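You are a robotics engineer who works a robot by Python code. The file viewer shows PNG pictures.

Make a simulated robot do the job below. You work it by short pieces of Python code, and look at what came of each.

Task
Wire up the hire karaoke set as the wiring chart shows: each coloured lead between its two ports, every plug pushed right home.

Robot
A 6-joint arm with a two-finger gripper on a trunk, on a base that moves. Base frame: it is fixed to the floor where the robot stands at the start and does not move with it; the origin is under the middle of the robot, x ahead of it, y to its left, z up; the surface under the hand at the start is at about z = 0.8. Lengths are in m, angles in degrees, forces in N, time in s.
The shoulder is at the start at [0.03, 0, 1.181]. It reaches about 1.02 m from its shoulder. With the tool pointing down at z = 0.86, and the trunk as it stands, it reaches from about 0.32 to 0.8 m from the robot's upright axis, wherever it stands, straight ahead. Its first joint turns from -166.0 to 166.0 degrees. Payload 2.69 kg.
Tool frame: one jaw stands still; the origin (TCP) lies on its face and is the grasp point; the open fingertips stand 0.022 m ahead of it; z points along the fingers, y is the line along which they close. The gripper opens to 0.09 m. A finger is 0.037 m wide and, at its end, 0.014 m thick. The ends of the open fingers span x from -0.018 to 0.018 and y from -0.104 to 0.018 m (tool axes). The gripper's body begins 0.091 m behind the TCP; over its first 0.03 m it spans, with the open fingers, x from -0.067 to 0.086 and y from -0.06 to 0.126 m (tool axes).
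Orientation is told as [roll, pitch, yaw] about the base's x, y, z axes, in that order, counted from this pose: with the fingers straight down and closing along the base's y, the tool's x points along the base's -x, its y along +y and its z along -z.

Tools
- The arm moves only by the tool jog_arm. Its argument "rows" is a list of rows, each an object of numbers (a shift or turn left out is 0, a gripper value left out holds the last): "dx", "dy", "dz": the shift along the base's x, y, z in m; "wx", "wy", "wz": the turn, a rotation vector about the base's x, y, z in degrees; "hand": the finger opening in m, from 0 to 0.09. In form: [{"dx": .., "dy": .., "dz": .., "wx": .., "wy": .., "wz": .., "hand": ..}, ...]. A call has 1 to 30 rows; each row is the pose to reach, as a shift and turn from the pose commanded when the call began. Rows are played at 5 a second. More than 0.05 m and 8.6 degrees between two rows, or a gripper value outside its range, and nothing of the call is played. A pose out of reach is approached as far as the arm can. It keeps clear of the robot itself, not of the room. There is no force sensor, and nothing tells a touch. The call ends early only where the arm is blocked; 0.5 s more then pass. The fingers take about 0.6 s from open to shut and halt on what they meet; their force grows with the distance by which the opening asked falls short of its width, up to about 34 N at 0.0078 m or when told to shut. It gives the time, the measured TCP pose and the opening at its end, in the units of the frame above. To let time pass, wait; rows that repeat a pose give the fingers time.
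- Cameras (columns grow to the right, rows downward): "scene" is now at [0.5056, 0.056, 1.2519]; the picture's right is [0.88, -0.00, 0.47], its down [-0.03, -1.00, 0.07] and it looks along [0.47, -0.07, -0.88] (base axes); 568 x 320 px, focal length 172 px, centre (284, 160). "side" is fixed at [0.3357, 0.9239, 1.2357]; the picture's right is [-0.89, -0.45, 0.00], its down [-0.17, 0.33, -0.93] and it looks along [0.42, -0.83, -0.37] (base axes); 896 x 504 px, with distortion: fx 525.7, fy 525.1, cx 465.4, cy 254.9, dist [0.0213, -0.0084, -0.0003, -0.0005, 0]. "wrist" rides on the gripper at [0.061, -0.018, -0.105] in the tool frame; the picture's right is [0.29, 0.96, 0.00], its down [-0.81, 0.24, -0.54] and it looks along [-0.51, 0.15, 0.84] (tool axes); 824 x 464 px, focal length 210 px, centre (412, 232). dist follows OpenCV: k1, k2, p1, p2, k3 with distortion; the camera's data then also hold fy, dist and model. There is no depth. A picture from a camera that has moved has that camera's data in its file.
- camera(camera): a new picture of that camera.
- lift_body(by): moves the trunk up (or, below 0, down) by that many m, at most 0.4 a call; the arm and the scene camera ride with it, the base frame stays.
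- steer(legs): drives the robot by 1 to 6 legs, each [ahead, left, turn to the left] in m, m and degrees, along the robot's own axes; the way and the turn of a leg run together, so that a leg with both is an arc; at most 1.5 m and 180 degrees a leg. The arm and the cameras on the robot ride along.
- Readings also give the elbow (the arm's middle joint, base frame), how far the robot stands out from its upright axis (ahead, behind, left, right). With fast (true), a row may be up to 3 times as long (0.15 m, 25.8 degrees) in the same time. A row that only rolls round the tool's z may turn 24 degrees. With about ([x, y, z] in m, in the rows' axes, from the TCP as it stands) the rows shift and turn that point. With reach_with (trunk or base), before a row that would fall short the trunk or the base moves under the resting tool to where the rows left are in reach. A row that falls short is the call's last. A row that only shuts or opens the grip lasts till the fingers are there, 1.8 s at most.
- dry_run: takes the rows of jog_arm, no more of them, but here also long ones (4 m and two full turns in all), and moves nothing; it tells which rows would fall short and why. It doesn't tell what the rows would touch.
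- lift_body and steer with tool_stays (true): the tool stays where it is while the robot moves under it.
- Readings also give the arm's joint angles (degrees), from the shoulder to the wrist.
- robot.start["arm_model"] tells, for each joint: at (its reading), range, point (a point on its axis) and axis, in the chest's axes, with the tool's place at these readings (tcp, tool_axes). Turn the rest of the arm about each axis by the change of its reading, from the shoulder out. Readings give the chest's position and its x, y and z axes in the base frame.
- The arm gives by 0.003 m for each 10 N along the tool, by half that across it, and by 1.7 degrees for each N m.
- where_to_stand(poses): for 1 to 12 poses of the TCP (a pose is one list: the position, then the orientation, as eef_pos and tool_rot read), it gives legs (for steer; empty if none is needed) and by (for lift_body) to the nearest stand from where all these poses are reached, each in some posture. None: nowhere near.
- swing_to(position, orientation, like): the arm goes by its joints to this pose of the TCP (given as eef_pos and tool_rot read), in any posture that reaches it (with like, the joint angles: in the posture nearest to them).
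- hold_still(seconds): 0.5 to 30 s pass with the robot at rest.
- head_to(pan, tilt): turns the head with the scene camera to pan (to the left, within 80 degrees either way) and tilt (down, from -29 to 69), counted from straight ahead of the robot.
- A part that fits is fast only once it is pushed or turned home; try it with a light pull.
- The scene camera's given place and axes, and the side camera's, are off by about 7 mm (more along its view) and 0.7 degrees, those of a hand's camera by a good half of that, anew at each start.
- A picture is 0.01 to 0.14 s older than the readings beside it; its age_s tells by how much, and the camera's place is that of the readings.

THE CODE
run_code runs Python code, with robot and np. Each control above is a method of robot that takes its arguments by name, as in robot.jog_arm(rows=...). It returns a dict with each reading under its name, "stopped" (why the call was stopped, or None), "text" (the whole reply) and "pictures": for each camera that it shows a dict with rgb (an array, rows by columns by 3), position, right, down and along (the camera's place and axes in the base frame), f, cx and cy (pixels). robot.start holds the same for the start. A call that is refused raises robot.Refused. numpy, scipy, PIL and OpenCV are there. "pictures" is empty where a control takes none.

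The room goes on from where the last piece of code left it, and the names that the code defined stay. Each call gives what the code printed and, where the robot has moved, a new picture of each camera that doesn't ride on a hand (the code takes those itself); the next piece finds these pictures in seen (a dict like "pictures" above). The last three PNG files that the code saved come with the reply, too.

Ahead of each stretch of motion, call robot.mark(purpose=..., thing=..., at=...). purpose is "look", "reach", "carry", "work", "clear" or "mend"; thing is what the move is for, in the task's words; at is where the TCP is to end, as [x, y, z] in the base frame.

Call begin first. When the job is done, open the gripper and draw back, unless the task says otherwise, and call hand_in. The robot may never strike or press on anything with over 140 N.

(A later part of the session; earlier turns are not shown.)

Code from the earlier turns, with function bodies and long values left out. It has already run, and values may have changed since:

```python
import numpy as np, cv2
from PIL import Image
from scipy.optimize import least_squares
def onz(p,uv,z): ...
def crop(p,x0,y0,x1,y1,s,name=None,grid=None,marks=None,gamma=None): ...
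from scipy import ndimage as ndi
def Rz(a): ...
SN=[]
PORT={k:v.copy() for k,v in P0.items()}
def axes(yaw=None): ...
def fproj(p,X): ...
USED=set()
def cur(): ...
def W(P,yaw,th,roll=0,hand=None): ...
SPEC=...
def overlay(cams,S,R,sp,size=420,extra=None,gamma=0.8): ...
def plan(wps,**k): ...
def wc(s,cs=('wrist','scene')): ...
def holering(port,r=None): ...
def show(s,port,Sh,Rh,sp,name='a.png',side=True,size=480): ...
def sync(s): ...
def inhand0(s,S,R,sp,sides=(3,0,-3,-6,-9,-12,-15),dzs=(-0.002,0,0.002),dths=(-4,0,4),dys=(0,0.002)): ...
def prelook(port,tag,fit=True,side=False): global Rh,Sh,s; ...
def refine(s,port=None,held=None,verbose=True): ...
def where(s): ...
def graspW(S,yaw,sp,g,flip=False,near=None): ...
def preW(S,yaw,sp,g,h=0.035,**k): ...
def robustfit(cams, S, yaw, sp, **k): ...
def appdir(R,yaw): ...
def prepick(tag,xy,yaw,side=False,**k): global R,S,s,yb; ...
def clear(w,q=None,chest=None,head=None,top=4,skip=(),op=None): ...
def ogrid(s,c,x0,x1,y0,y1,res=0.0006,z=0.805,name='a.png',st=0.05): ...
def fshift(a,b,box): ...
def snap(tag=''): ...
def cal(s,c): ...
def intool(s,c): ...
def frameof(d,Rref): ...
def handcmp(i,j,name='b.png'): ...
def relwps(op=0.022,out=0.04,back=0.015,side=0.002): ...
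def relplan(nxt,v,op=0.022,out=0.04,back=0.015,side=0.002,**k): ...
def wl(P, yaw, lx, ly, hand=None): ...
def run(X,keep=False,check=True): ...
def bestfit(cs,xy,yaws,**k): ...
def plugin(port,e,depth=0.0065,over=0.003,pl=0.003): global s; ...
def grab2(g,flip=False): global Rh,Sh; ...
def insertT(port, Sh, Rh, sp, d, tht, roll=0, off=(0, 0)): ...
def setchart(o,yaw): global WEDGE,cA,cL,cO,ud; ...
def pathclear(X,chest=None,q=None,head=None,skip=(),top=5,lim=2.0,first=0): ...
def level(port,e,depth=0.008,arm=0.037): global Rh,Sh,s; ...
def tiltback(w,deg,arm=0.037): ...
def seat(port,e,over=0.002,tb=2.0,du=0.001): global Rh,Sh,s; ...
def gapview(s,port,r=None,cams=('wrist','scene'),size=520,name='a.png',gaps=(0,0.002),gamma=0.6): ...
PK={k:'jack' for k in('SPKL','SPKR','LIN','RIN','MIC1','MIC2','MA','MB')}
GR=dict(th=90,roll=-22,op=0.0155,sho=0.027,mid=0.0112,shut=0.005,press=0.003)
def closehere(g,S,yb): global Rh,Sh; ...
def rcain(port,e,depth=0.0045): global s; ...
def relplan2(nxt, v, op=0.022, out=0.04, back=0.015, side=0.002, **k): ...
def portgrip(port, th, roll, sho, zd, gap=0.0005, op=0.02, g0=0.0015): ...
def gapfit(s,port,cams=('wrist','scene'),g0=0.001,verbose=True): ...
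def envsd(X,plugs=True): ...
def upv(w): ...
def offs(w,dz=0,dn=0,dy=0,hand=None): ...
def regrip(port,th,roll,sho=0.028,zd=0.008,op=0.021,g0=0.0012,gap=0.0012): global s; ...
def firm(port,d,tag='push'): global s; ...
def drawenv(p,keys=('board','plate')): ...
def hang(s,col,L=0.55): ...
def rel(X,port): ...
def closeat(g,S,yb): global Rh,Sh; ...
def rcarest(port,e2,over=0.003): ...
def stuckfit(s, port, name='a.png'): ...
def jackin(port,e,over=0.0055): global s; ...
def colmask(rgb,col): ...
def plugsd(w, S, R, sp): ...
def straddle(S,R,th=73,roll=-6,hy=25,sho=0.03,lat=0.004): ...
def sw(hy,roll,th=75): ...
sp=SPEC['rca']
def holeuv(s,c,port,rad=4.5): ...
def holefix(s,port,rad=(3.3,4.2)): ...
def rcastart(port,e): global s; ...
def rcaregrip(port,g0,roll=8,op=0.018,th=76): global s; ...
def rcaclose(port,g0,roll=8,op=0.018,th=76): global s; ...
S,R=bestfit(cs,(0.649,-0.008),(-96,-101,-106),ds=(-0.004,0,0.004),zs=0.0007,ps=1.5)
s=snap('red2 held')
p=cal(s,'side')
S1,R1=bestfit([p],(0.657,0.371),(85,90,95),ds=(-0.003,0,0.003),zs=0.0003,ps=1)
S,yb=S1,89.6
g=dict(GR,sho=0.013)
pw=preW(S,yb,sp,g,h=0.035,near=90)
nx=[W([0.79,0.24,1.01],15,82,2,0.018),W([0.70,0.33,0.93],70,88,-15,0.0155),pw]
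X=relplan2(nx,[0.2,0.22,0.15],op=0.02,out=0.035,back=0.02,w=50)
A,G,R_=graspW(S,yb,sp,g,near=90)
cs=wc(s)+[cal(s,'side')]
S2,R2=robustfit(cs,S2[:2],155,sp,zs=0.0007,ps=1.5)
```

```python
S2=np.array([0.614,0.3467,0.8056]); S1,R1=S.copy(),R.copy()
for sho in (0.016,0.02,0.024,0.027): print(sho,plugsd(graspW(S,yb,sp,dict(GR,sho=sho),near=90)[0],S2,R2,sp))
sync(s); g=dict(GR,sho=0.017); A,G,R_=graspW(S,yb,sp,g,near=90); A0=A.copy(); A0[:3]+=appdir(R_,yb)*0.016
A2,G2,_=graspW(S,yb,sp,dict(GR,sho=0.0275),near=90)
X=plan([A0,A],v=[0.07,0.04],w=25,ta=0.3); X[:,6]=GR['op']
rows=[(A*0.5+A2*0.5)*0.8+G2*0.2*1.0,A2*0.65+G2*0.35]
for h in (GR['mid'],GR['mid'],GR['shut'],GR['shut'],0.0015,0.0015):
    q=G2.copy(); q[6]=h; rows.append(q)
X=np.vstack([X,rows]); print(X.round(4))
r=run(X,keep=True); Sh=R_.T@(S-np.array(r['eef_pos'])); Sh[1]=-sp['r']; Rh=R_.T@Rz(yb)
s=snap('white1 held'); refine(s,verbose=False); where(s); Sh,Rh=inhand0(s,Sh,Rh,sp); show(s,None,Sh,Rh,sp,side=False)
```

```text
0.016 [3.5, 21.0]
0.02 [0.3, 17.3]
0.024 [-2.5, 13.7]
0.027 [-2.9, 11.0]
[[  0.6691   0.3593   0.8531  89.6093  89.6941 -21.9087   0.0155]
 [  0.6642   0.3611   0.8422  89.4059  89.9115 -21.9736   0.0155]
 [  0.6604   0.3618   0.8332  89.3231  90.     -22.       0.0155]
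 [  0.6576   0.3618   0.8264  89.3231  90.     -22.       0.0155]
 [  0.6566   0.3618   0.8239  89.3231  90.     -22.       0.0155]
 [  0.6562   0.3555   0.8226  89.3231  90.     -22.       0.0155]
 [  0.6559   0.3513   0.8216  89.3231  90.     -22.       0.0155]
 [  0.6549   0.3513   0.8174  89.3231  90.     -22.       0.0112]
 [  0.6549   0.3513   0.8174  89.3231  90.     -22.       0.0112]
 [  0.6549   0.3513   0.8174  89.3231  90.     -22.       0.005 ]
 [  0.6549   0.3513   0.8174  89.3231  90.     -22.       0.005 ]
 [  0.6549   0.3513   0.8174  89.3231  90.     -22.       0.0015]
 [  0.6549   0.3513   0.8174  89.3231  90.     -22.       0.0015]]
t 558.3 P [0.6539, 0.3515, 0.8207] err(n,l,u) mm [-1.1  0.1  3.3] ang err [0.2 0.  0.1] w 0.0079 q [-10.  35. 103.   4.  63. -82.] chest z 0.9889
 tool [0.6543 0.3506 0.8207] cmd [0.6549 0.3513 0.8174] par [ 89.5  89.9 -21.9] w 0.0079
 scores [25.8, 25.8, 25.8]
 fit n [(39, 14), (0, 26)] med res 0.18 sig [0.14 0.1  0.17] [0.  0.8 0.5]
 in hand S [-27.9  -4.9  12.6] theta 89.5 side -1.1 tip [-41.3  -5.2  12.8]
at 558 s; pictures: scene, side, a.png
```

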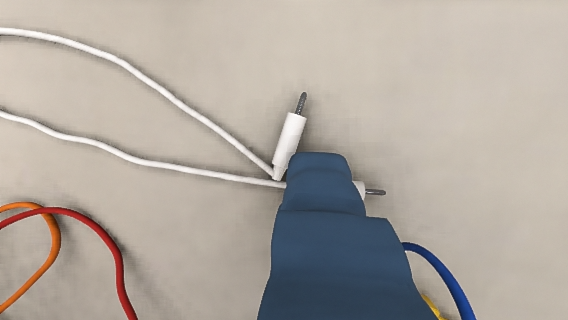

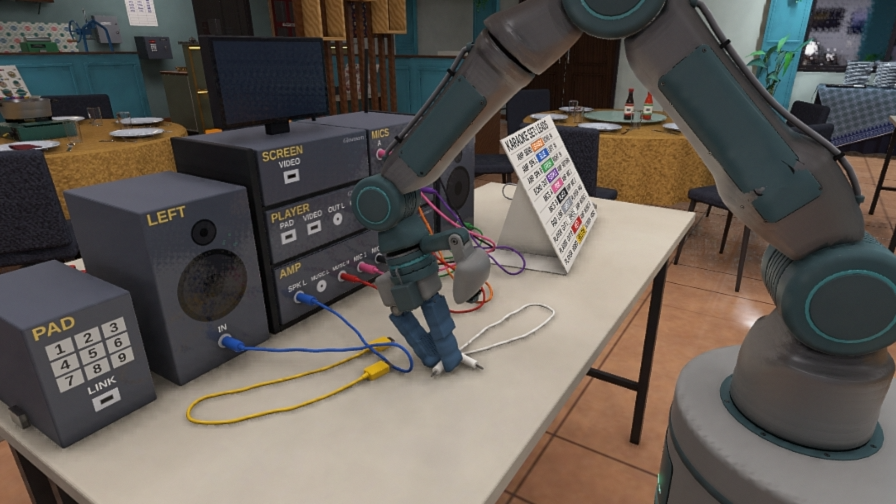

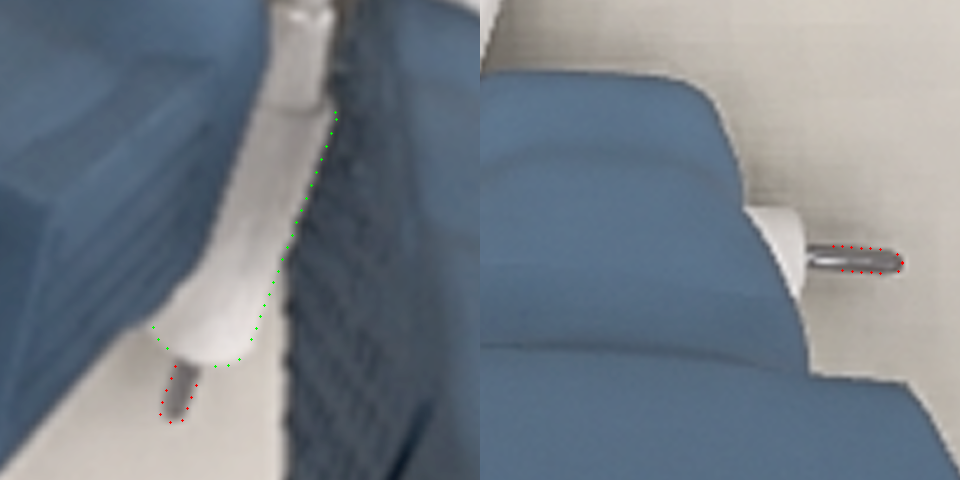

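```python
port='MUSL'
for roll in (-4,0,4,8,12):
    w=insertT(port,Sh,Rh,sp,0.008,80,roll); G=portgrip(port,76,roll,0.026,0.005,gap=0.002,op=0.018,g0=0.0075); G2=portgrip(port,76,roll,0.026,0.005,gap=0.0,op=0.01,g0=0.0)
    print(roll,clear(w,top=3,op=0.008),clear(G,top=3),clear(G2,top=3))
roll=4
wi=insertT(port,Sh,Rh,sp,-0.005,80,roll); wp=insertT(port,Sh,Rh,sp,-0.05,80,roll); wp[2]+=0.004
sync(s); c=cur()[0]
w1=c.copy(); w1[:3]+=[0.006,-0.002,0.035]; w1[3]-=4
w2=W([0.71,0.315,0.885],45,86,-10); w3=W([0.775,0.305,0.875],8,82,0)
X=plan([w1,w2,w3,wp,wi],v=[0.1,0.18,0.18,0.15,0.07],w=45); print(pathclear(X,first=1))
```

```text
-4 [(5.9, 'teal', 'stack'), (14.2, 'fix', 'stack'), (14.3, 'mov', 'MUSR')] [(8.8, 'mov', 'MUSR'), (12.6, 'fix', 'stack'), (13.2, 'teal', 'stack')] [(5.1, 'fix', 'stack'), (5.7, 'teal', 'stack'), (8.7, 'mov', 'stack')]
0 [(5.9, 'teal', 'stack'), (14.2, 'fix', 'stack'), (15.0, 'mov', 'MUSR')] [(9.6, 'mov', 'MUSR'), (12.6, 'fix', 'stack'), (13.2, 'teal', 'stack')] [(5.1, 'fix', 'stack'), (5.7, 'teal', 'stack'), (8.7, 'mov', 'stack')]
4 [(5.9, 'teal', 'stack'), (14.2, 'fix', 'stack'), (16.1, 'mov', 'MUSR')] [(10.0, 'mov', 'MUSR'), (12.6, 'fix', 'stack'), (13.1, 'teal', 'stack')] [(5.1, 'fix', 'stack'), (5.6, 'teal', 'stack'), (8.7, 'mov', 'stack')]
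8 [(5.9, 'teal', 'stack'), (14.2, 'fix', 'stack'), (16.2, 'mov', 'stack')] [(10.1, 'mov', 'MUSR'), (12.6, 'fix', 'stack'), (13.1, 'teal', 'stack')] [(5.1, 'fix', 'stack'), (5.6, 'teal', 'stack'), (8.7, 'mov', 'stack')]
12 [(5.9, 'teal', 'stack'), (14.2, 'fix', 'stack'), (16.2, 'mov', 'stack')] [(10.5, 'mov', 'MUSR'), (12.6, 'fix', 'stack'), (13.1, 'teal', 'stack')] [(5.1, 'fix', 'stack'), (5.6, 'teal', 'stack'), (8.7, 'mov', 'stack')]
rows 19 ok True qmin [-10.  26.  80.  -8.  41. -82.] qmax [ -2.  43. 105.  13.  66.  16.] step [ 2.  3.  5.  5.  4. 12.] end [-6. 43. 80. -8. 48. 15.] err 0.0
 clear [(11.8, 'mov', 'table', 1), (16.2, 'fix', 'table', 1), (16.6, 'mov', 'MUSR', 18), (18.9, 'teal', 'stack', 18), (22.3, 'fix', 'SPKL', 18)]
True
at 558 s; pictures: none, as the robot has not moved
```

```python
robot.mark(purpose='carry',thing='first plug of the white lead to AMP MUSIC L',at=[float(v) for v in wi[:3]])
run(X); e=prelook(port,'MUSL pre'); holefix(s,port); print(gapfit(s,'SPKL'),gapfit(s,'MUSR')); gapview(s,'SPKL',name='b.png')
```

```text
t 562.7 P [0.8791, 0.3052, 0.8483] err(n,l,u) mm [-1.4 -0.2 -4.9] ang err [-0.2  0.2 -0.2] w 0.0076 q [-6. 42. 81. -8. 47. 15.] chest z 0.9888
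 rings wMUSL:28/0.07 wLINK:24/0.28 sMUSL:36/0.07 e [ 0.2  0.3 -0.1] [-0.    0.    0.02] dport [-0.76 -0.37  0.11]
 tip rel. port (in,left,up) mm [-5.12 -0.28 -3.87] axis yaw,pitch,roll [  0.5   9.4 -24.6]
 fit n [(23, 9), (0, 17)] med res 0.19 sig [0.17 0.13 0.2 ] [0.  1.  0.7]
 in hand S [-27.5  -4.7  12.1] theta 87.6 side -0.5 tip [-40.9  -4.9  12.6]
 tip rel. port (in,left,up) mm [-5.54  0.02 -3.85] axis yaw,pitch,roll [  1.    7.5 -24.7]
 hole rel [-0.3  0.   0.1] [array([ 0. , -0.1]), array([0.1, 0.1])]
 gap SPKL {'wrist': 1.0, 'scene': 2.49}
 gap MUSR {'wrist': 1.0, 'scene': 1.0}
[1.0, 2.49] [1.0, 1.0]
at 563 s; pictures: scene, side, a.png, b.png
```

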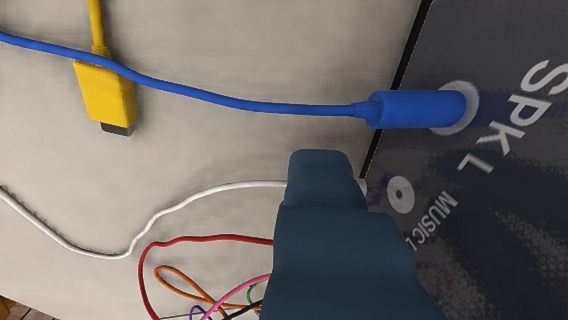

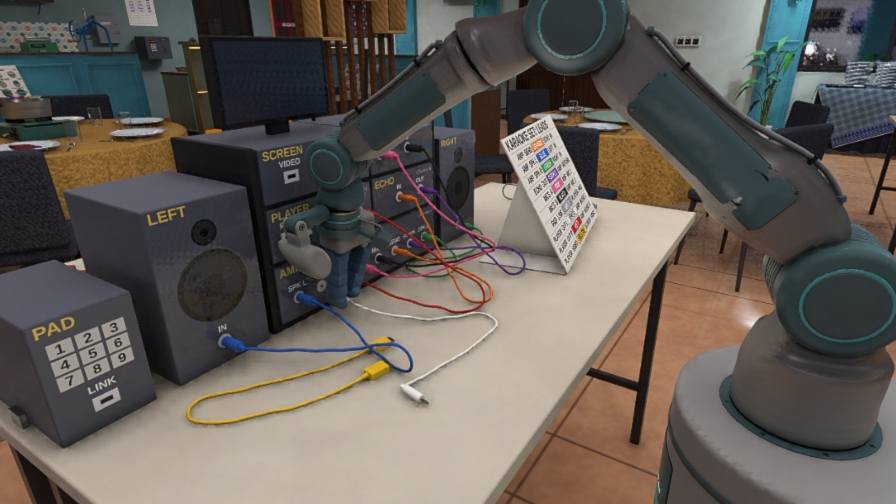

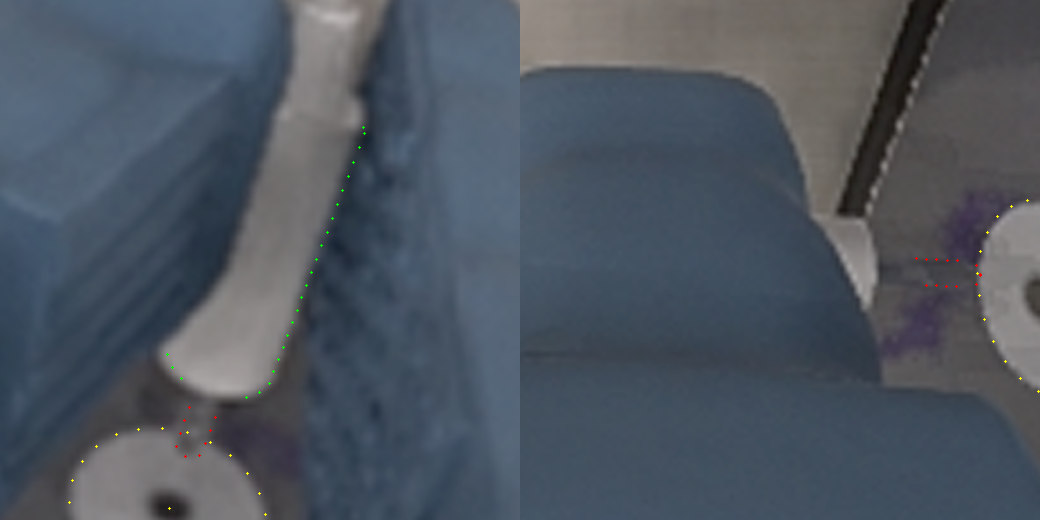

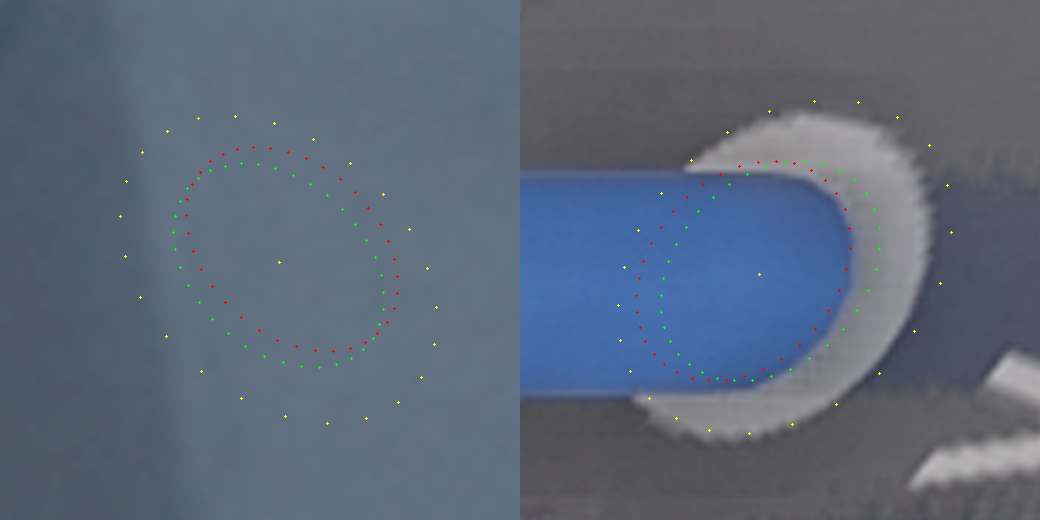

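```python
def ringgap(s,port,c='scene',name='b.png',size=520):
    # gap of a seated round plug, measured against its own ring in one picture
    n,l,u=axes(); p=cal(s,c); rgb=p['rgb'].astype(np.float32); q=SPEC[PK[port]]; r=q['r']
    R0_=np.linalg.norm(holering(port)[0]-holering(port).mean(0)); C=holering(port).mean(0)
    mn=rgb.min(2)  # white ring is bright in every channel
    def edge(pts,nrm,sign,rng):
        t=np.arange(-rng,rng+0.01,0.1); out=[]
        for a,b in zip(pts,nrm):
            xy=a+t[:,None]*b; v=ndi.map_coordinates(mn,[xy[:,1],xy[:,0]],order=3,mode='nearest'); g=sign*np.gradient(ndi.gaussian_filter1d(v,3))
            i=g.argmax(); out.append((t[i],g[i]*10))
        return np.array(out)
    an=np.radians(np.arange(0,360,6)); D=np.cos(an)[:,None]*l+np.sin(an)[:,None]*u; Tn=-np.sin(an)[:,None]*l+np.cos(an)[:,None]*u
    def circ(Cc,rr):
        a=fproj(p,Cc+rr*D); t=fproj(p,Cc+rr*D+Tn*1e-4)-a; nn=np.c_[t[:,1],-t[:,0]]; nn/=np.linalg.norm(nn,axis=1)[:,None]; nn*=np.sign(((a-a.mean(0))*nn).sum(1))[:,None]; return a,nn
    ax=fproj(p,C[None]-n*0.002)[0]-fproj(p,C[None])[0]; ax/=np.linalg.norm(ax); d=np.zeros(3)
    for rng in (3,1.5,1.0):
        a,nn=circ(C+d,R0_); E=edge(a,nn,-1,rng); ok=(E[:,1]>12)&(nn@ax<0.45); obs=a+E[:,:1]*nn
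        f=lambda x:np.r_[((circ(C+x*1e-3,R0_)[0]-obs)*nn).sum(1)[ok]/0.15,x/3]
        so=least_squares(f,d*1e3,loss='cauchy'); d=so.x*1e-3
    ringpts=obs[ok]; x=np.array([0.7,0,0.])
    for rng in (2.5,1.5,1.0):
        a,nn=circ(PORT[port]+d-n*x[0]*1e-3,r); E=edge(a,nn,1,rng); ok2=(E[:,1]>12)&(nn@ax<0.1); obs2=a+E[:,:1]*nn
        f=lambda x:np.r_[((circ(PORT[port]+d-n*x[0]*1e-3+l*x[1]*1e-3,r+x[2]*1e-3)[0]-obs2)*nn).sum(1)[ok2]/0.15,x[1]/0.15,x[2]/0.15]
        x=least_squares(f,x,loss='cauchy').x
    print(' ringgap',port,c,'gap mm %.2f'%x[0],'side %.2f dr %.2f'%(x[1],x[2]),'n',ok.sum(),ok2.sum(),'ring shift',(np.array([d@n,d@l,d@u])*1000).round(1),'R %.1f'%(R0_*1000),'ring plane %.2f'%((C-PORT[port])@n*1000))
    uv=fproj(p,holering(port)); cc=(uv.max(0)+uv.min(0))/2; h=int((uv.max(0)-uv.min(0)).max()*0.75+2); sc=size/(2*h); x0,y0=int(cc[0])-h,int(cc[1])-h
    im=np.ascontiguousarray(cv2.resize(crop(p,x0,y0,x0+2*h,y0+2*h,sc,gamma=0.7),(size,size)))
    for pts,col in ((circ(C+d,R0_)[0][ok],(255,255,0)),(circ(PORT[port]+d,r)[0][ok2],(0,255,0)),(obs2[ok2],(255,0,0))):
        for k in pts: cv2.circle(im,(int(round((k[0]-x0+0.5)*sc-0.5)),int(round((k[1]-y0+0.5)*sc-0.5))),1,col,-1)
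    if name: Image.fromarray(im).save(name)
    return x[0],im
g_,im=ringgap(s,'SPKL')
for i,sn in enumerate(SN):
    pass
print([ (i,sn.get('tag')) for i,sn in enumerate(SN)][-60:])
```

```text
 ringgap SPKL scene gap mm 0.51 side -0.15 dr 0.14 n 36 29 ring shift [ 1.4 -1.2 -1.8] R 11.0 ring plane 0.00
[(135, 'MIC2 pre'), (136, 'MIC2 in'), (137, 'MIC2 home'), (138, 'MIC2 pull'), (139, 'black edge'), (140, 'black dragged'), (141, 'black2 pre'), (142, 'black2 pre'), (143, 'black2 pre'), (144, 'black2 closed'), (145, 'MB pre'), (146, 'MB in'), (147, 'MB home'), (148, 'MB pull'), (149, 'pink1 pre'), (150, 'pink1 closed'), (151, 'pink1 lifted'), (152, 'pink hang'), (153, 'MA pre'), (154, 'MA in'), (155, 'MA home'), (156, 'MA pull'), (157, 'pink2 pre'), (158, 'pink2 swung'), (159, 'pink2 closed'), (160, 'pink2 lifted'), (161, 'MIC1 pre'), (162, 'MIC1 pre2'), (163, 'MIC1 in'), (164, 'MIC1 home'), (165, 'MIC1 push2'), (166, 'MIC1 pull'), (167, 'MIC1 after'), (168, 'red1 pre'), (169, 'red1 closed'), (170, 'red1 mid'), (171, 'red1 mid2'), (172, 'red1 mid3'), (173, 'MUSR pre'), (174, 'MUSR in'), (175, 'MUSR level'), (176, 'MUSR astride'), (177, 'MUSR regrip'), (178, 'MUSR push'), (179, 'MUSR pull'), (180, 'MUSR push2'), (181, 'red2 pre'), (182, 'red2 slid'), (183, 'red2 astride b'), (184, 'red2 held'), (185, 'OUTR pre'), (186, 'OUTR in'), (187, 'OUTR level'), (188, 'OUTR astride'), (189, 'OUTR regrip'), (190, 'OUTR push'), (191, 'OUTR pull'), (192, 'white1 pre'), (193, 'white1 held'), (194, 'MUSL pre')]
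at 563 s; pictures: b.png
```

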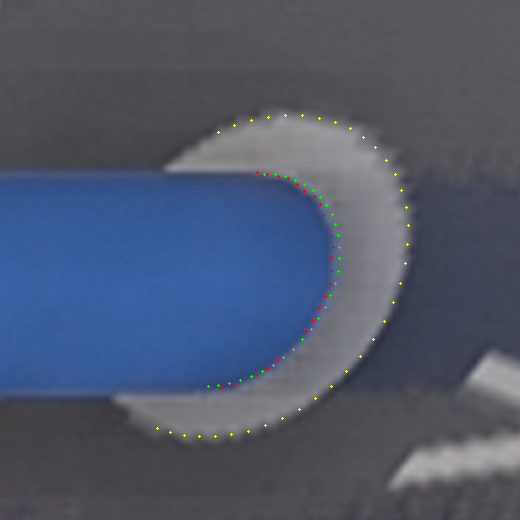

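```python
ims=[]
for i,pt,c in [(167,'MIC1','scene'),(167,'MIC1','wrist'),(166,'MIC1','wrist'),(138,'MIC2','wrist'),(156,'MA','wrist'),(148,'MB','wrist'),(173,'MIC1','wrist'),(191,'OUTR','wrist')]:
    try: ims.append(ringgap(SN[i],pt,c,name=None,size=300)[1])
    except Exception as ex: print(i,pt,ex); ims.append(np.zeros((300,300,3),np.uint8))
Image.fromarray(np.vstack([np.hstack(ims[:4]),np.hstack(ims[4:])])).save('b.png')
print([ (i,sn.get('tag')) for i,sn in enumerate(SN)][:135])
```

```text
ringgap MIC1 scene gap mm -1.44 side -0.07 dr -0.15 n 41 32 ring shift [-13.2  -1.4   5.4] R 11.0 ring plane 0.00
 ringgap MIC1 wrist gap mm 0.98 side -0.01 dr -0.01 n 0 3 ring shift [0. 0. 0.] R 11.0 ring plane 0.00
 ringgap MIC1 wrist gap mm 0.70 side 0.00 dr 0.00 n 23 0 ring shift [ 2.2 -0.  -1.4] R 11.0 ring plane 0.00
 ringgap MIC2 wrist gap mm -0.26 side 0.19 dr -0.03 n 19 16 ring shift [ 0.2 -0.2 -0.3] R 11.0 ring plane 0.00
 ringgap MA wrist gap mm 0.70 side 0.00 dr 0.00 n 18 0 ring shift [ 5.7  0.8 -4.1] R 11.0 ring plane 0.00
 ringgap MB wrist gap mm -0.07 side 0.02 dr 0.02 n 20 17 ring shift [-0.4 -0.3  0.3] R 11.0 ring plane -0.00
 ringgap MIC1 wrist gap mm 0.70 side 0.00 dr 0.00 n 0 0 ring shift [0. 0. 0.] R 11.0 ring plane 0.00
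 ringgap OUTR wrist gap mm 0.69 side 0.14 dr 0.10 n 28 31 ring shift [10.6  0.5 -7.8] R 11.0 ring plane 0.00
[(0, 'start'), (1, 'head0'), (2, 'steer1'), (3, 'lift1'), (4, 'blue pre'), (5, 'blue at'), (6, 'blue closed'), (7, 'blue lifted'), (8, 'blue SPKL pre'), (9, 'blue SPKL in5'), (10, 'blue SPKL home'), (11, 'blue SPKL pull'), (12, 'blue2 high'), (13, 'blue2 pre'), (14, 'blue2 lifted'), (15, 'blue2 LIN pre'), (16, 'LIN in'), (17, 'LIN home'), (18, 'LIN pull'), (19, 'LIN pull'), (20, 'white pre'), (21, 'white lifted'), (22, 'white pre2'), (23, 'white closed'), (24, 'white probe'), (25, 'white pre3'), (26, 'white closed3'), (27, 'white hi'), (28, 'white pre4'), (29, 'white pre4b'), (30, 'white closed4'), (31, 'white hi2'), (32, 'white pre5'), (33, 'white mid5'), (34, 'white closed5'), (35, 'white lifted5'), (36, 'white high'), (37, 'white down'), (38, 'reorient'), (39, 'h2 a'), (40, 'h2 b'), (41, 'h2 c'), (42, 'green pre'), (43, 'green lifted'), (44, 'green high'), (45, 'green high2'), (46, 'green drv'), (47, 'green w2'), (48, 'green w2b'), (49, 'green drag'), (50, 'RIN pre'), (51, 'RIN in'), (52, 'RIN home'), (53, 'RIN pull'), (54, 'green2 pre'), (55, 'green2 held'), (56, 'green2 regrip'), (57, 'green2 turned'), (58, 'green2 regrip2'), (59, 'green2 lifted'), (60, 'SPKR pre'), (61, 'SPKR in'), (62, 'SPKR home'), (63, 'SPKR pull'), (64, 'green done'), (65, 'purple1 pre'), (66, 'purple1 lifted'), (67, 'RET pre'), (68, 'purple high'), (69, 'purple laid'), (70, 'chart nudged'), (71, 'RET pre2'), (72, 'RET in'), (73, 'RET level'), (74, 'RET home'), (75, 'RET pull'), (76, 'RET pull'), (77, 'purple2 above'), (78, 'purple2 dragged'), (79, 'purple2 pre'), (80, 'purple2 closed'), (81, 'purple2 turned'), (82, 'purple2 regrip'), (83, 'purple2 lifted'), (84, 'EOUT pre'), (85, 'EOUT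 in'), (86, 'EOUT level'), (87, 'EOUT home'), (88, 'EOUT pull'), (89, 'EOUT push2'), (90, 'EOUT firm again'), (91, 'EOUT released'), (92, 'RET regrip pre'), (93, 'RET regrip'), (94, 'RET push5'), (95, 'RET push8'), (96, 'RET pull2'), (97, 'SPKR regrip pre'), (98, 'SPKR regrip'), (99, 'SPKR push'), (100, 'SPKR push2'), (101, 'EOUT regrip pre'), (102, 'orange far'), (103, 'orange1 pre'), (104, 'orange1 closed'), (105, 'orange1 lifted'), (106, 'orange mid'), (107, 'orange high'), (108, 'orange high2'), (109, 'orange drv'), (110, 'orange hang'), (111, 'orange laid'), (112, 'SEND pre'), (113, 'SEND in'), (114, 'SEND level'), (115, 'SEND home'), (116, 'SEND stuck'), (117, 'SEND regrip'), (118, 'SEND push'), (119, 'SEND push2'), (120, 'SEND pull'), (121, 'orange2 pre'), (122, 'orange2 slid'), (123, 'orange2 closed'), (124, 'EIN pre'), (125, 'EIN in'), (126, 'EIN level'), (127, 'EIN home'), (128, 'EIN stuck'), (129, 'EIN regrip'), (130, 'EIN push'), (131, 'EIN pull'), (132, 'black1 pre'), (133, 'black1 closed'), (134, 'black1 lifted')]
at 563 s; pictures: b.png
```

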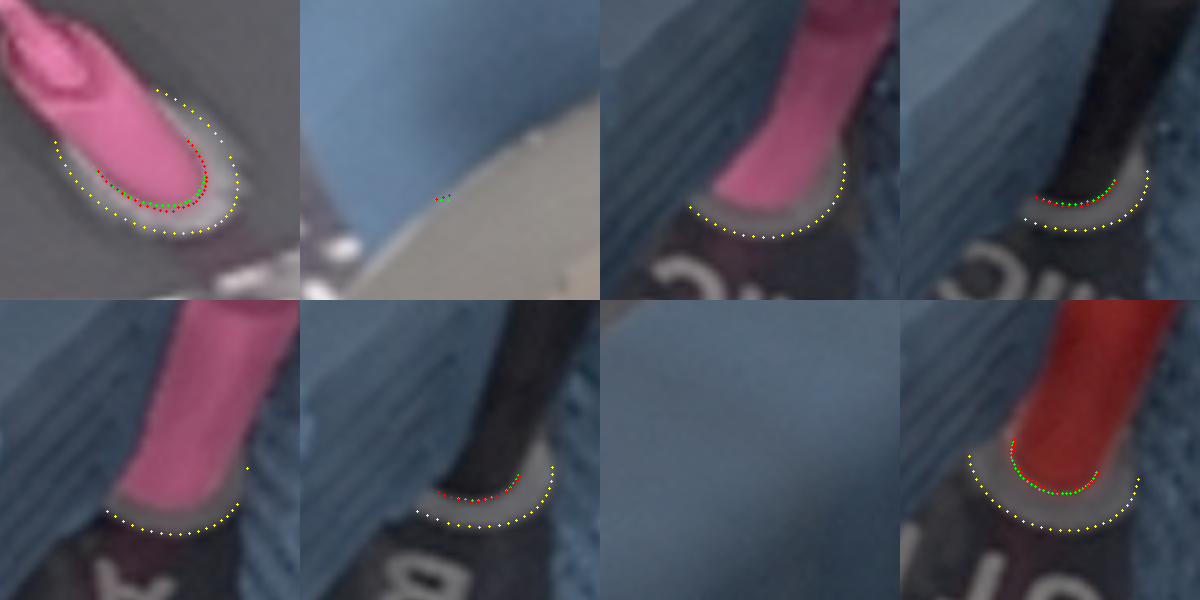

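```python
ims=[]
for i,pt,c in [(10,'SPKL','wrist'),(11,'SPKL','wrist'),(17,'LIN','wrist'),(19,'LIN','wrist'),(52,'RIN','wrist'),(53,'RIN','wrist'),(63,'SPKR','wrist'),(100,'SPKR','wrist')]:
    try: ims.append(ringgap(SN[i],pt,c,name=None,size=350)[1])
    except Exception as ex: print(i,pt,ex); ims.append(np.zeros((350,350,3),np.uint8))
Image.fromarray(np.vstack([np.hstack(ims[:4]),np.hstack(ims[4:])])).save('b.png')
```

```text
ringgap SPKL wrist gap mm 1.00 side -0.03 dr -0.12 n 22 19 ring shift [ 1.2  0.1 -1.2] R 11.0 ring plane 0.00
 ringgap SPKL wrist gap mm 0.53 side 0.01 dr -0.30 n 22 18 ring shift [ 2.1  0.3 -2.1] R 11.0 ring plane 0.00
 ringgap LIN wrist gap mm 1.76 side 0.12 dr 0.06 n 18 14 ring shift [ 2.1  0.4 -2. ] R 11.0 ring plane 0.00
 ringgap LIN wrist gap mm 2.11 side 0.10 dr 0.19 n 18 4 ring shift [ 0.8  0.  -1. ] R 11.0 ring plane 0.00
 ringgap RIN wrist gap mm -5.32 side -0.00 dr -0.00 n 17 0 ring shift [ 0.4 -1.3 -0.6] R 11.0 ring plane 0.00
 ringgap RIN wrist gap mm 0.81 side 0.01 dr -0.00 n 16 2 ring shift [-0.4 -0.6  0. ] R 11.0 ring plane 0.00
 ringgap SPKR wrist gap mm 1.75 side 0.05 dr 0.05 n 18 6 ring shift [ 0.6 -0.4 -0.6] R 11.0 ring plane -0.00
 ringgap SPKR wrist gap mm 0.29 side 0.02 dr 0.02 n 27 2 ring shift [ 6.  -1.3 -3. ] R 11.0 ring plane -0.00
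at 563 s; pictures: b.png
```

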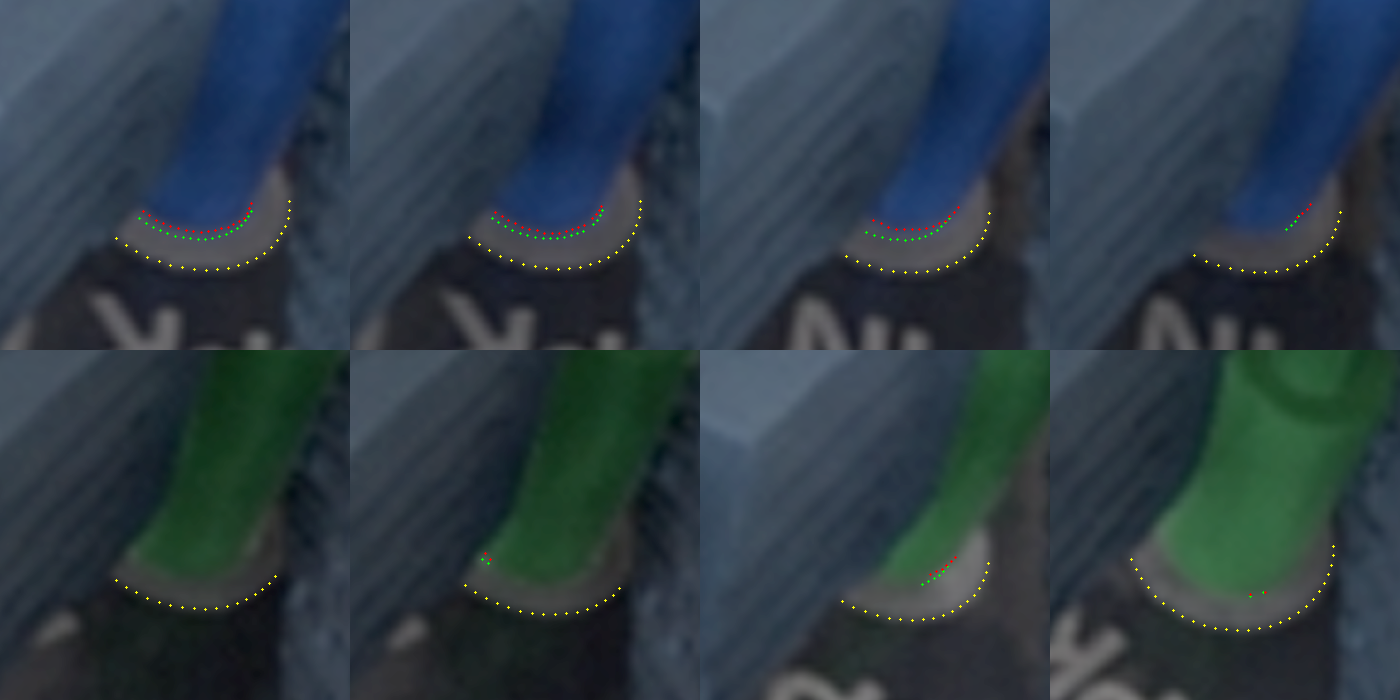

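```python
e3=rcastart(port,e); print(e3)
```

```text
t 564.2 P [0.8875, 0.304, 0.8532] err(n,l,u) mm [-1.6 -0.4  1. ] ang err [ 0.1 -0.1 -0. ] w 0.0076 q [-6. 44. 79. -7. 49. 14.] chest z 0.9889
 tip rel. port (in,left,up) mm [2.69 0.47 0.28] axis yaw,pitch,roll [  1.    7.5 -24.8]
 in hand S [-26.7  -5.   11.2] theta 88.7 side -0.2 tip [-40.1  -5.1  11.5]
 slip mm 0.9
t 565.3 P [0.8924, 0.3047, 0.8549] err(n,l,u) mm [-2.1  0.6 -1.9] ang err [0.1 0.5 0.1] w 0.0076 q [-6. 44. 77. -7. 51. 14.] chest z 0.9888
 fit n [(22, 0), (0, 0)] med res 0.12 sig [1.12 0.6  0.87] [0.  3.  1.5]
 in hand S [-27.6  -4.7  13.9] theta 84.7 side -0.3 tip [-40.9  -4.8  15.2]
 tip rel. port (in,left,up) mm [ 7.59  0.75 -1.28] axis yaw,pitch,roll [  1.    3.8 -25. ]
[ 0.0076  0.0008 -0.0013]
at 565 s; pictures: scene, side, c.png, a.png
```

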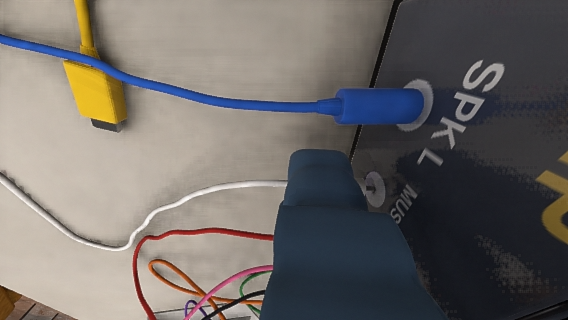

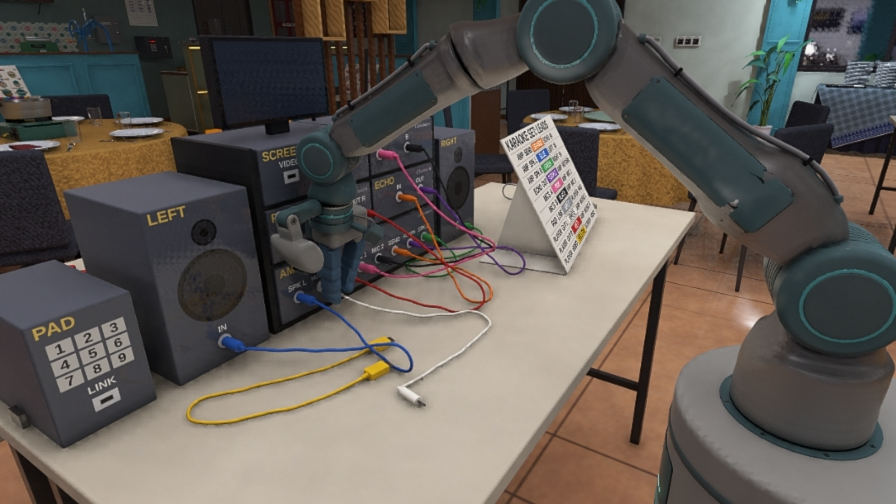

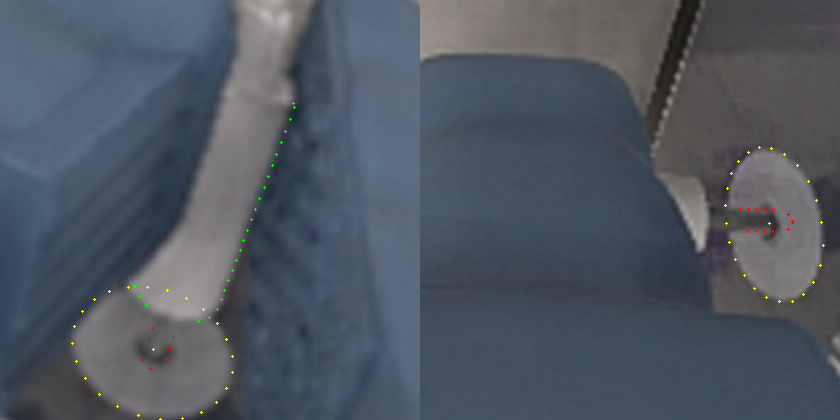

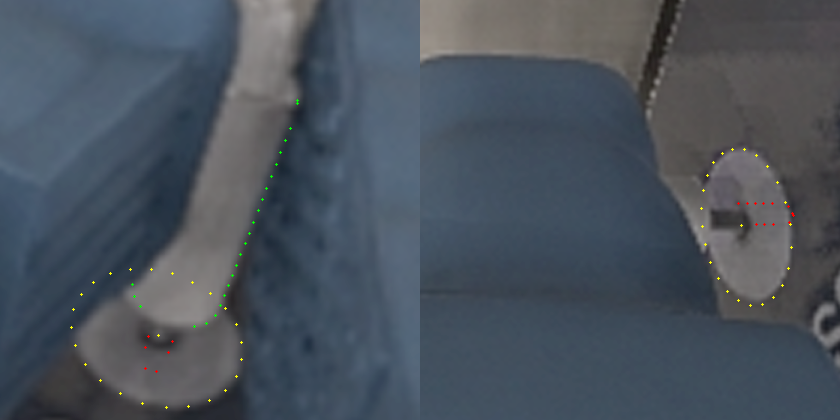

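```python
b=rcaregrip(port,0.0075,4)
```

```text
rows 4 ok True qmin [ -7.  43.  76. -10.  43.  14.] qmax [-6. 45. 81. -7. 51. 18.] step [0. 1. 2. 1. 4. 2.] end [ -7.  43.  81. -10.  43.  18.] err 0.0
 clear [(5.7, 'teal', 'stack', 0), (8.6, 'mov', 'MUSR', 1), (13.2, 'fix', 'stack', 3), (16.6, 'mov', 'stack', 3), (19.3, 'fix', 'SPKL', 3)]
t 566.6 P [0.8947, 0.3074, 0.8536] err(n,l,u) mm [1.2 0.5 1.4] ang err [-0.1  0.2  0.1] w 0.0174 q [ -7.  42.  81. -10.  44.  18.] chest z 0.9888
[(16.8, np.float64(9.0), 4, -2), (16.2, np.float64(10.0), 4, -2), (16.2, np.float64(8.0), 4, 0), (16.1, np.float64(8.0), 4, -2), (15.8, np.float64(9.0), 4, 0), (15.6, np.float64(10.0), 4, 0)]
at 567 s; pictures: scene, side, b.png
```

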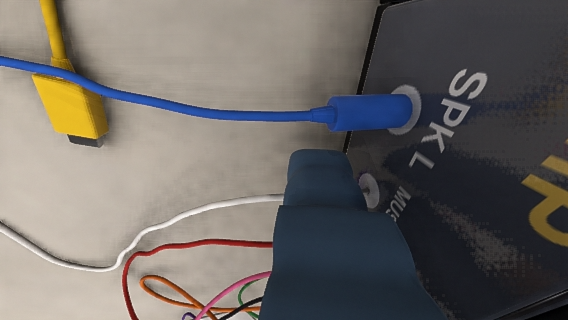

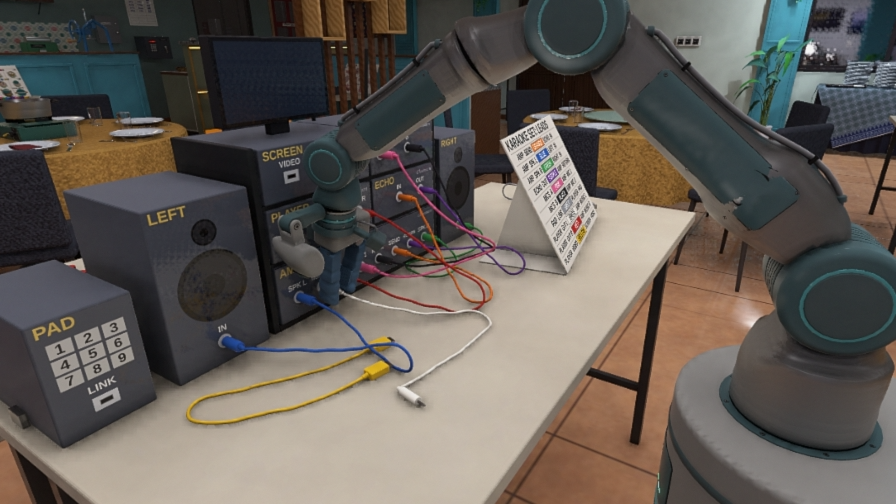

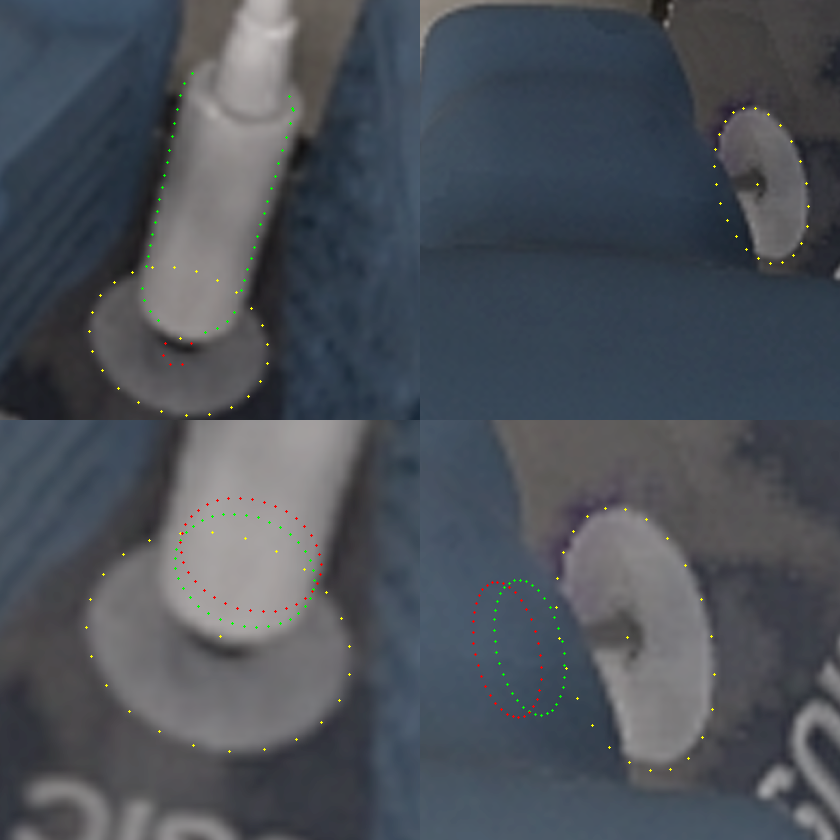

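```python
rcaclose(port,0.0075,4); mv,lag=firm(port,0.014)
```

```text
t 567.2 P [0.8943, 0.3053, 0.8526] err(n,l,u) mm [ 1.   0.6 -0.2] ang err [-0.2 -0.5 -0. ] w 0.0103 q [ -7.  42.  82. -10.  42.  18.] chest z 0.989
 w 0.0103
t 568.3 P [0.9012, 0.3041, 0.8523] err(n,l,u) mm [-6.   0.1 -0.5] ang err [-0.2  0.4  0.2] w 0.01 q [-6. 44. 79. -9. 45. 17.] chest z 0.9896
 gap MUSL {'wrist': 0.65, 'scene': 0.5}
 moved mm 6.61 lag 6.4
at 568 s; pictures: scene, side, a.png
```

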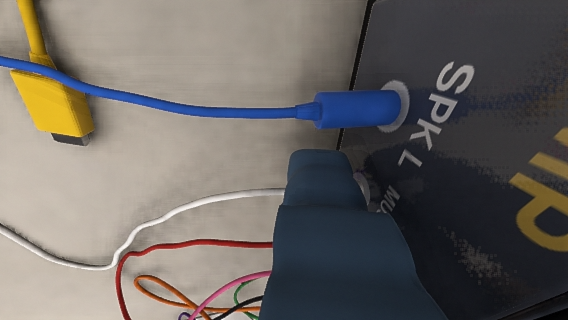

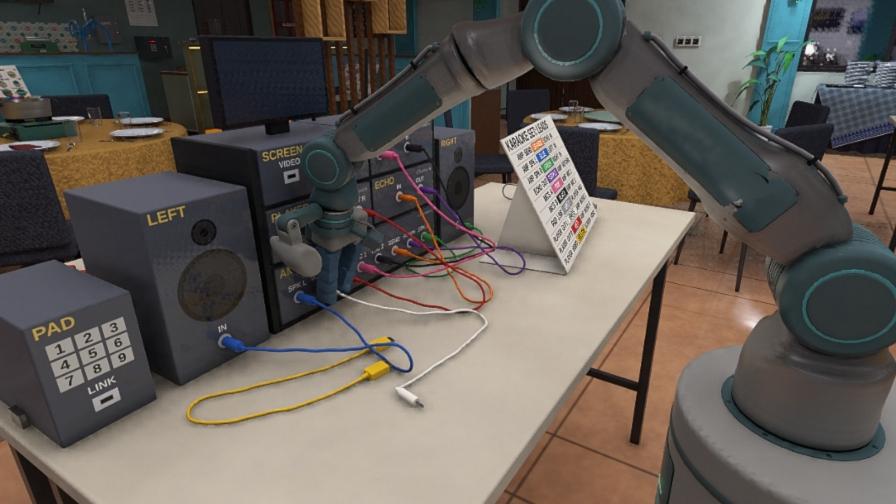

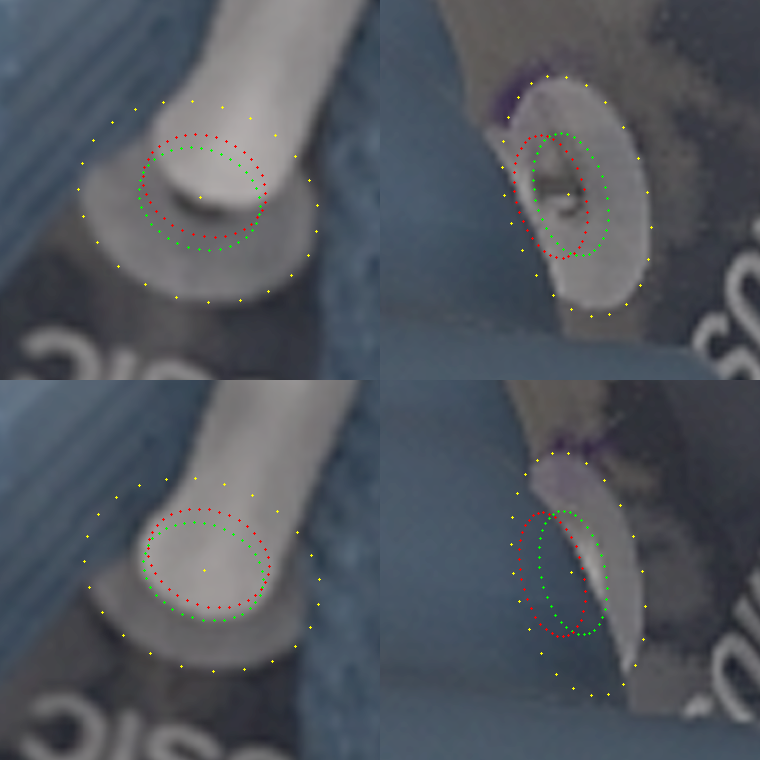

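```python
firm(port,-lag-0.002,'pull'); USED.add('MUSL')
a=ogrid(s,'side',0.5,0.85,0.1,0.55,res=0.0006,z=0.806,name='b.png')
p=cal(s,'side'); tip=onz(p,(423.5,405.5),0.8056); rear=onz(p,(400,388.5),0.8056); print(tip,rear,np.degrees(np.arctan2(*(tip-rear)[1::-1])))
crop(p,385,375,440,420,14,'c.png',grid=10)
```

```text
t 569.2 P [0.9011, 0.3039, 0.852] err(n,l,u) mm [ 2.3 -0.1 -0.8] ang err [ 0.  -0.1 -0. ] w 0.0102 q [ -6.  43.  80. -10.  44.  17.] chest z 0.989
 gap MUSL {'wrist': 0.82, 'scene': 0.5}
 moved mm -0.13 lag -1.9
[0.631  0.4512 0.8056] [0.6778 0.4345 0.8056] 160.33481159983828
at 569 s; pictures: scene, side, a.png, b.png, c.png
```

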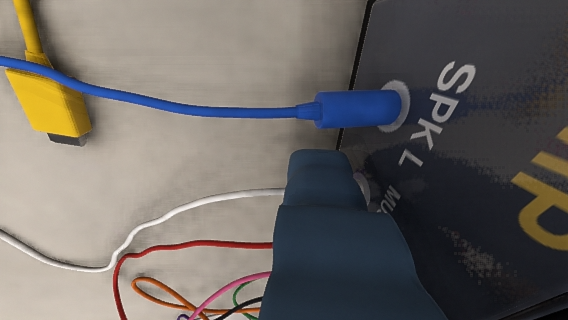

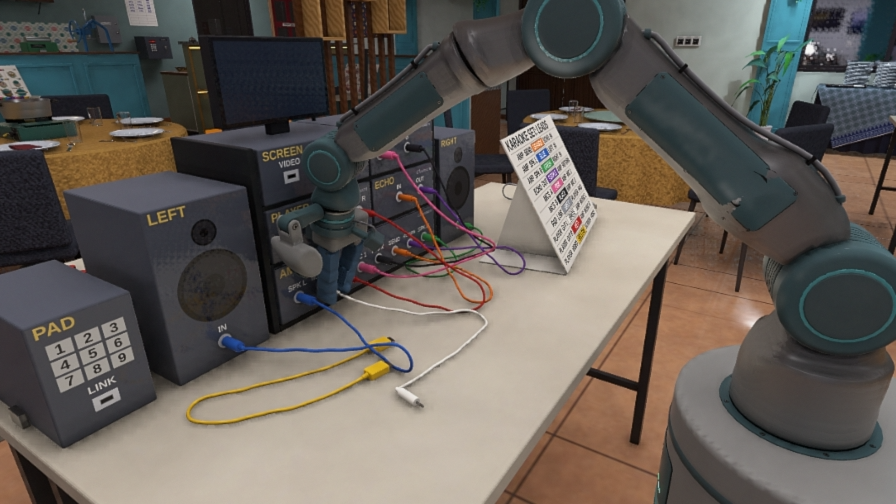

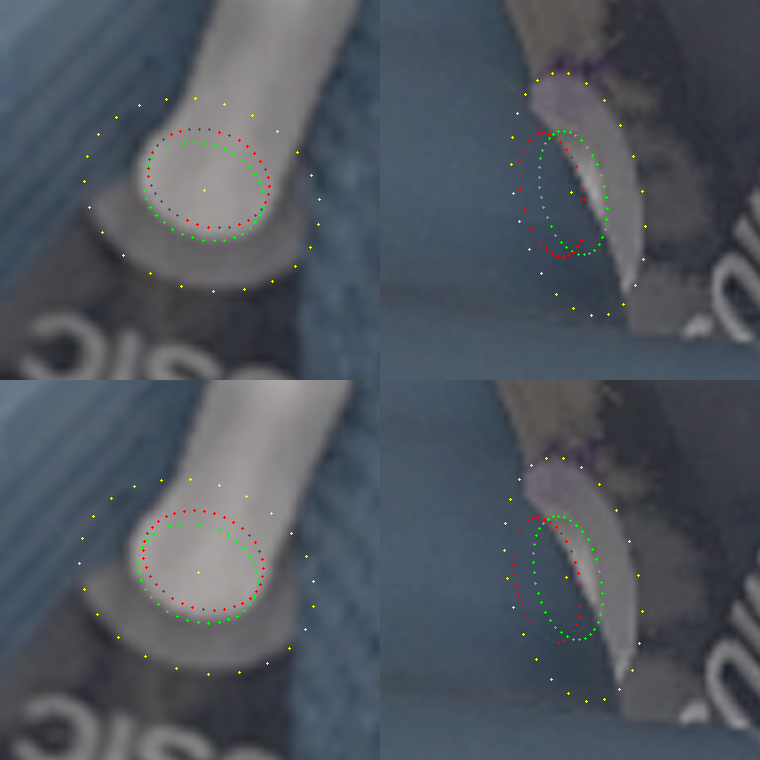

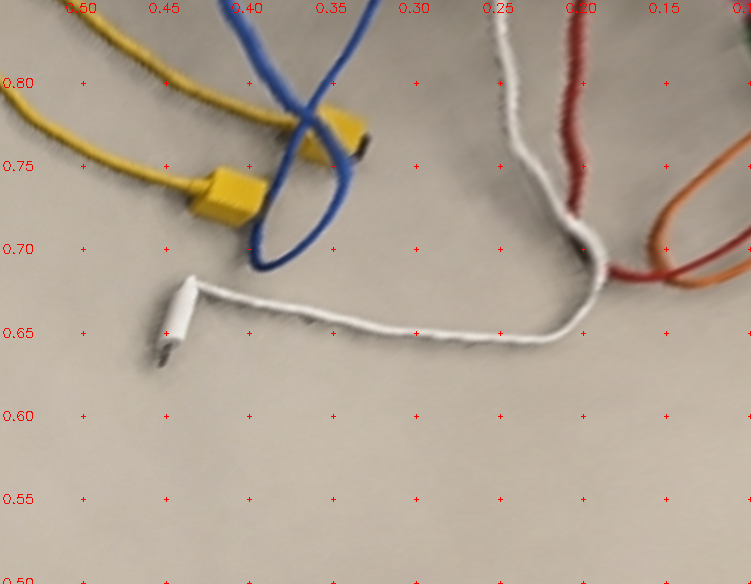

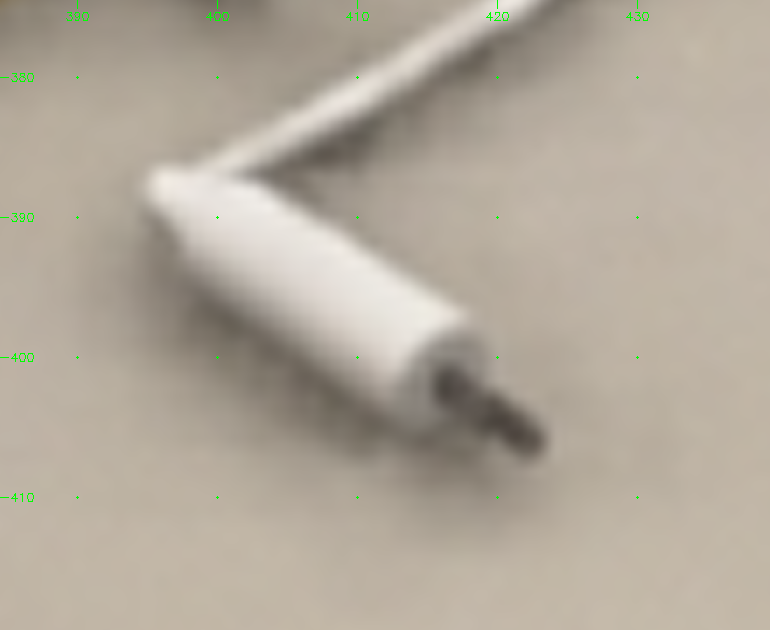

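```python
S=np.array([0.6437,0.4467,0.8056]); yb=160.5; g=dict(GR,sho=0.022)
pw=preW(S,yb,sp,g,h=0.035,near=160); print(pw.round(3))
nx=[W([0.80,0.32,0.93],20,84,2,0.018),wl([0.71,0.40,0.925],95,5,12,0.0155),W(pw[:3]+[0.002,0,0.02],150,90,-20,0.0155),pw]
X=relplan2(nx,[0.2,0.22,0.15,0.1],op=0.02,out=0.035,back=0.02,w=60); print(pathclear(X,first=4))
```

```text
[  0.669   0.451   0.856 160.5    90.    -22.      0.016]
rows 21 ok True qmin [ -30.   28.   80.  -16.   44. -122.] qmax [-6. 43. 98.  1. 67. 17.] step [ 3.  4.  4.  4.  4. 13.] end [ -30.   34.   98.  -16.   65. -122.] err 0.0
 clear [(6.6, 'fix', 'MUSL', 4), (15.8, 'mov', 'MUSL', 4), (18.9, 'mov', 'MUSR', 4), (19.8, 'fix', 'stack', 4), (19.8, 'teal', 'stack', 4)]
True
at 569 s; pictures: none, as the robot has not moved
```

```python
robot.mark(purpose='reach',thing='second plug of the white lead',at=[float(v) for v in pw[:3]])
run(X); prepick('white2 pre',S[:2],160.5,side=True,zs=0.0007,ps=1.5); Image.fromarray(s['wrist']['rgb']).save('c.png')
```

```text
t 574.3 P [0.6677, 0.4503, 0.8558] err(n,l,u) mm [-0.9 -1.3 -0.6] ang err [-0.1 -0.2  0.3] w 0.0158 q [ -30.   34.   98.  -15.   65. -122.] chest z 0.9886
 plug [0.6429 0.4486 0.8061] yaw 162.1 pitch 0.2 scores [24.1, 23.9, 23.9, 23.9, 21.3]
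at 574 s; pictures: scene, side, a.png, c.png
```

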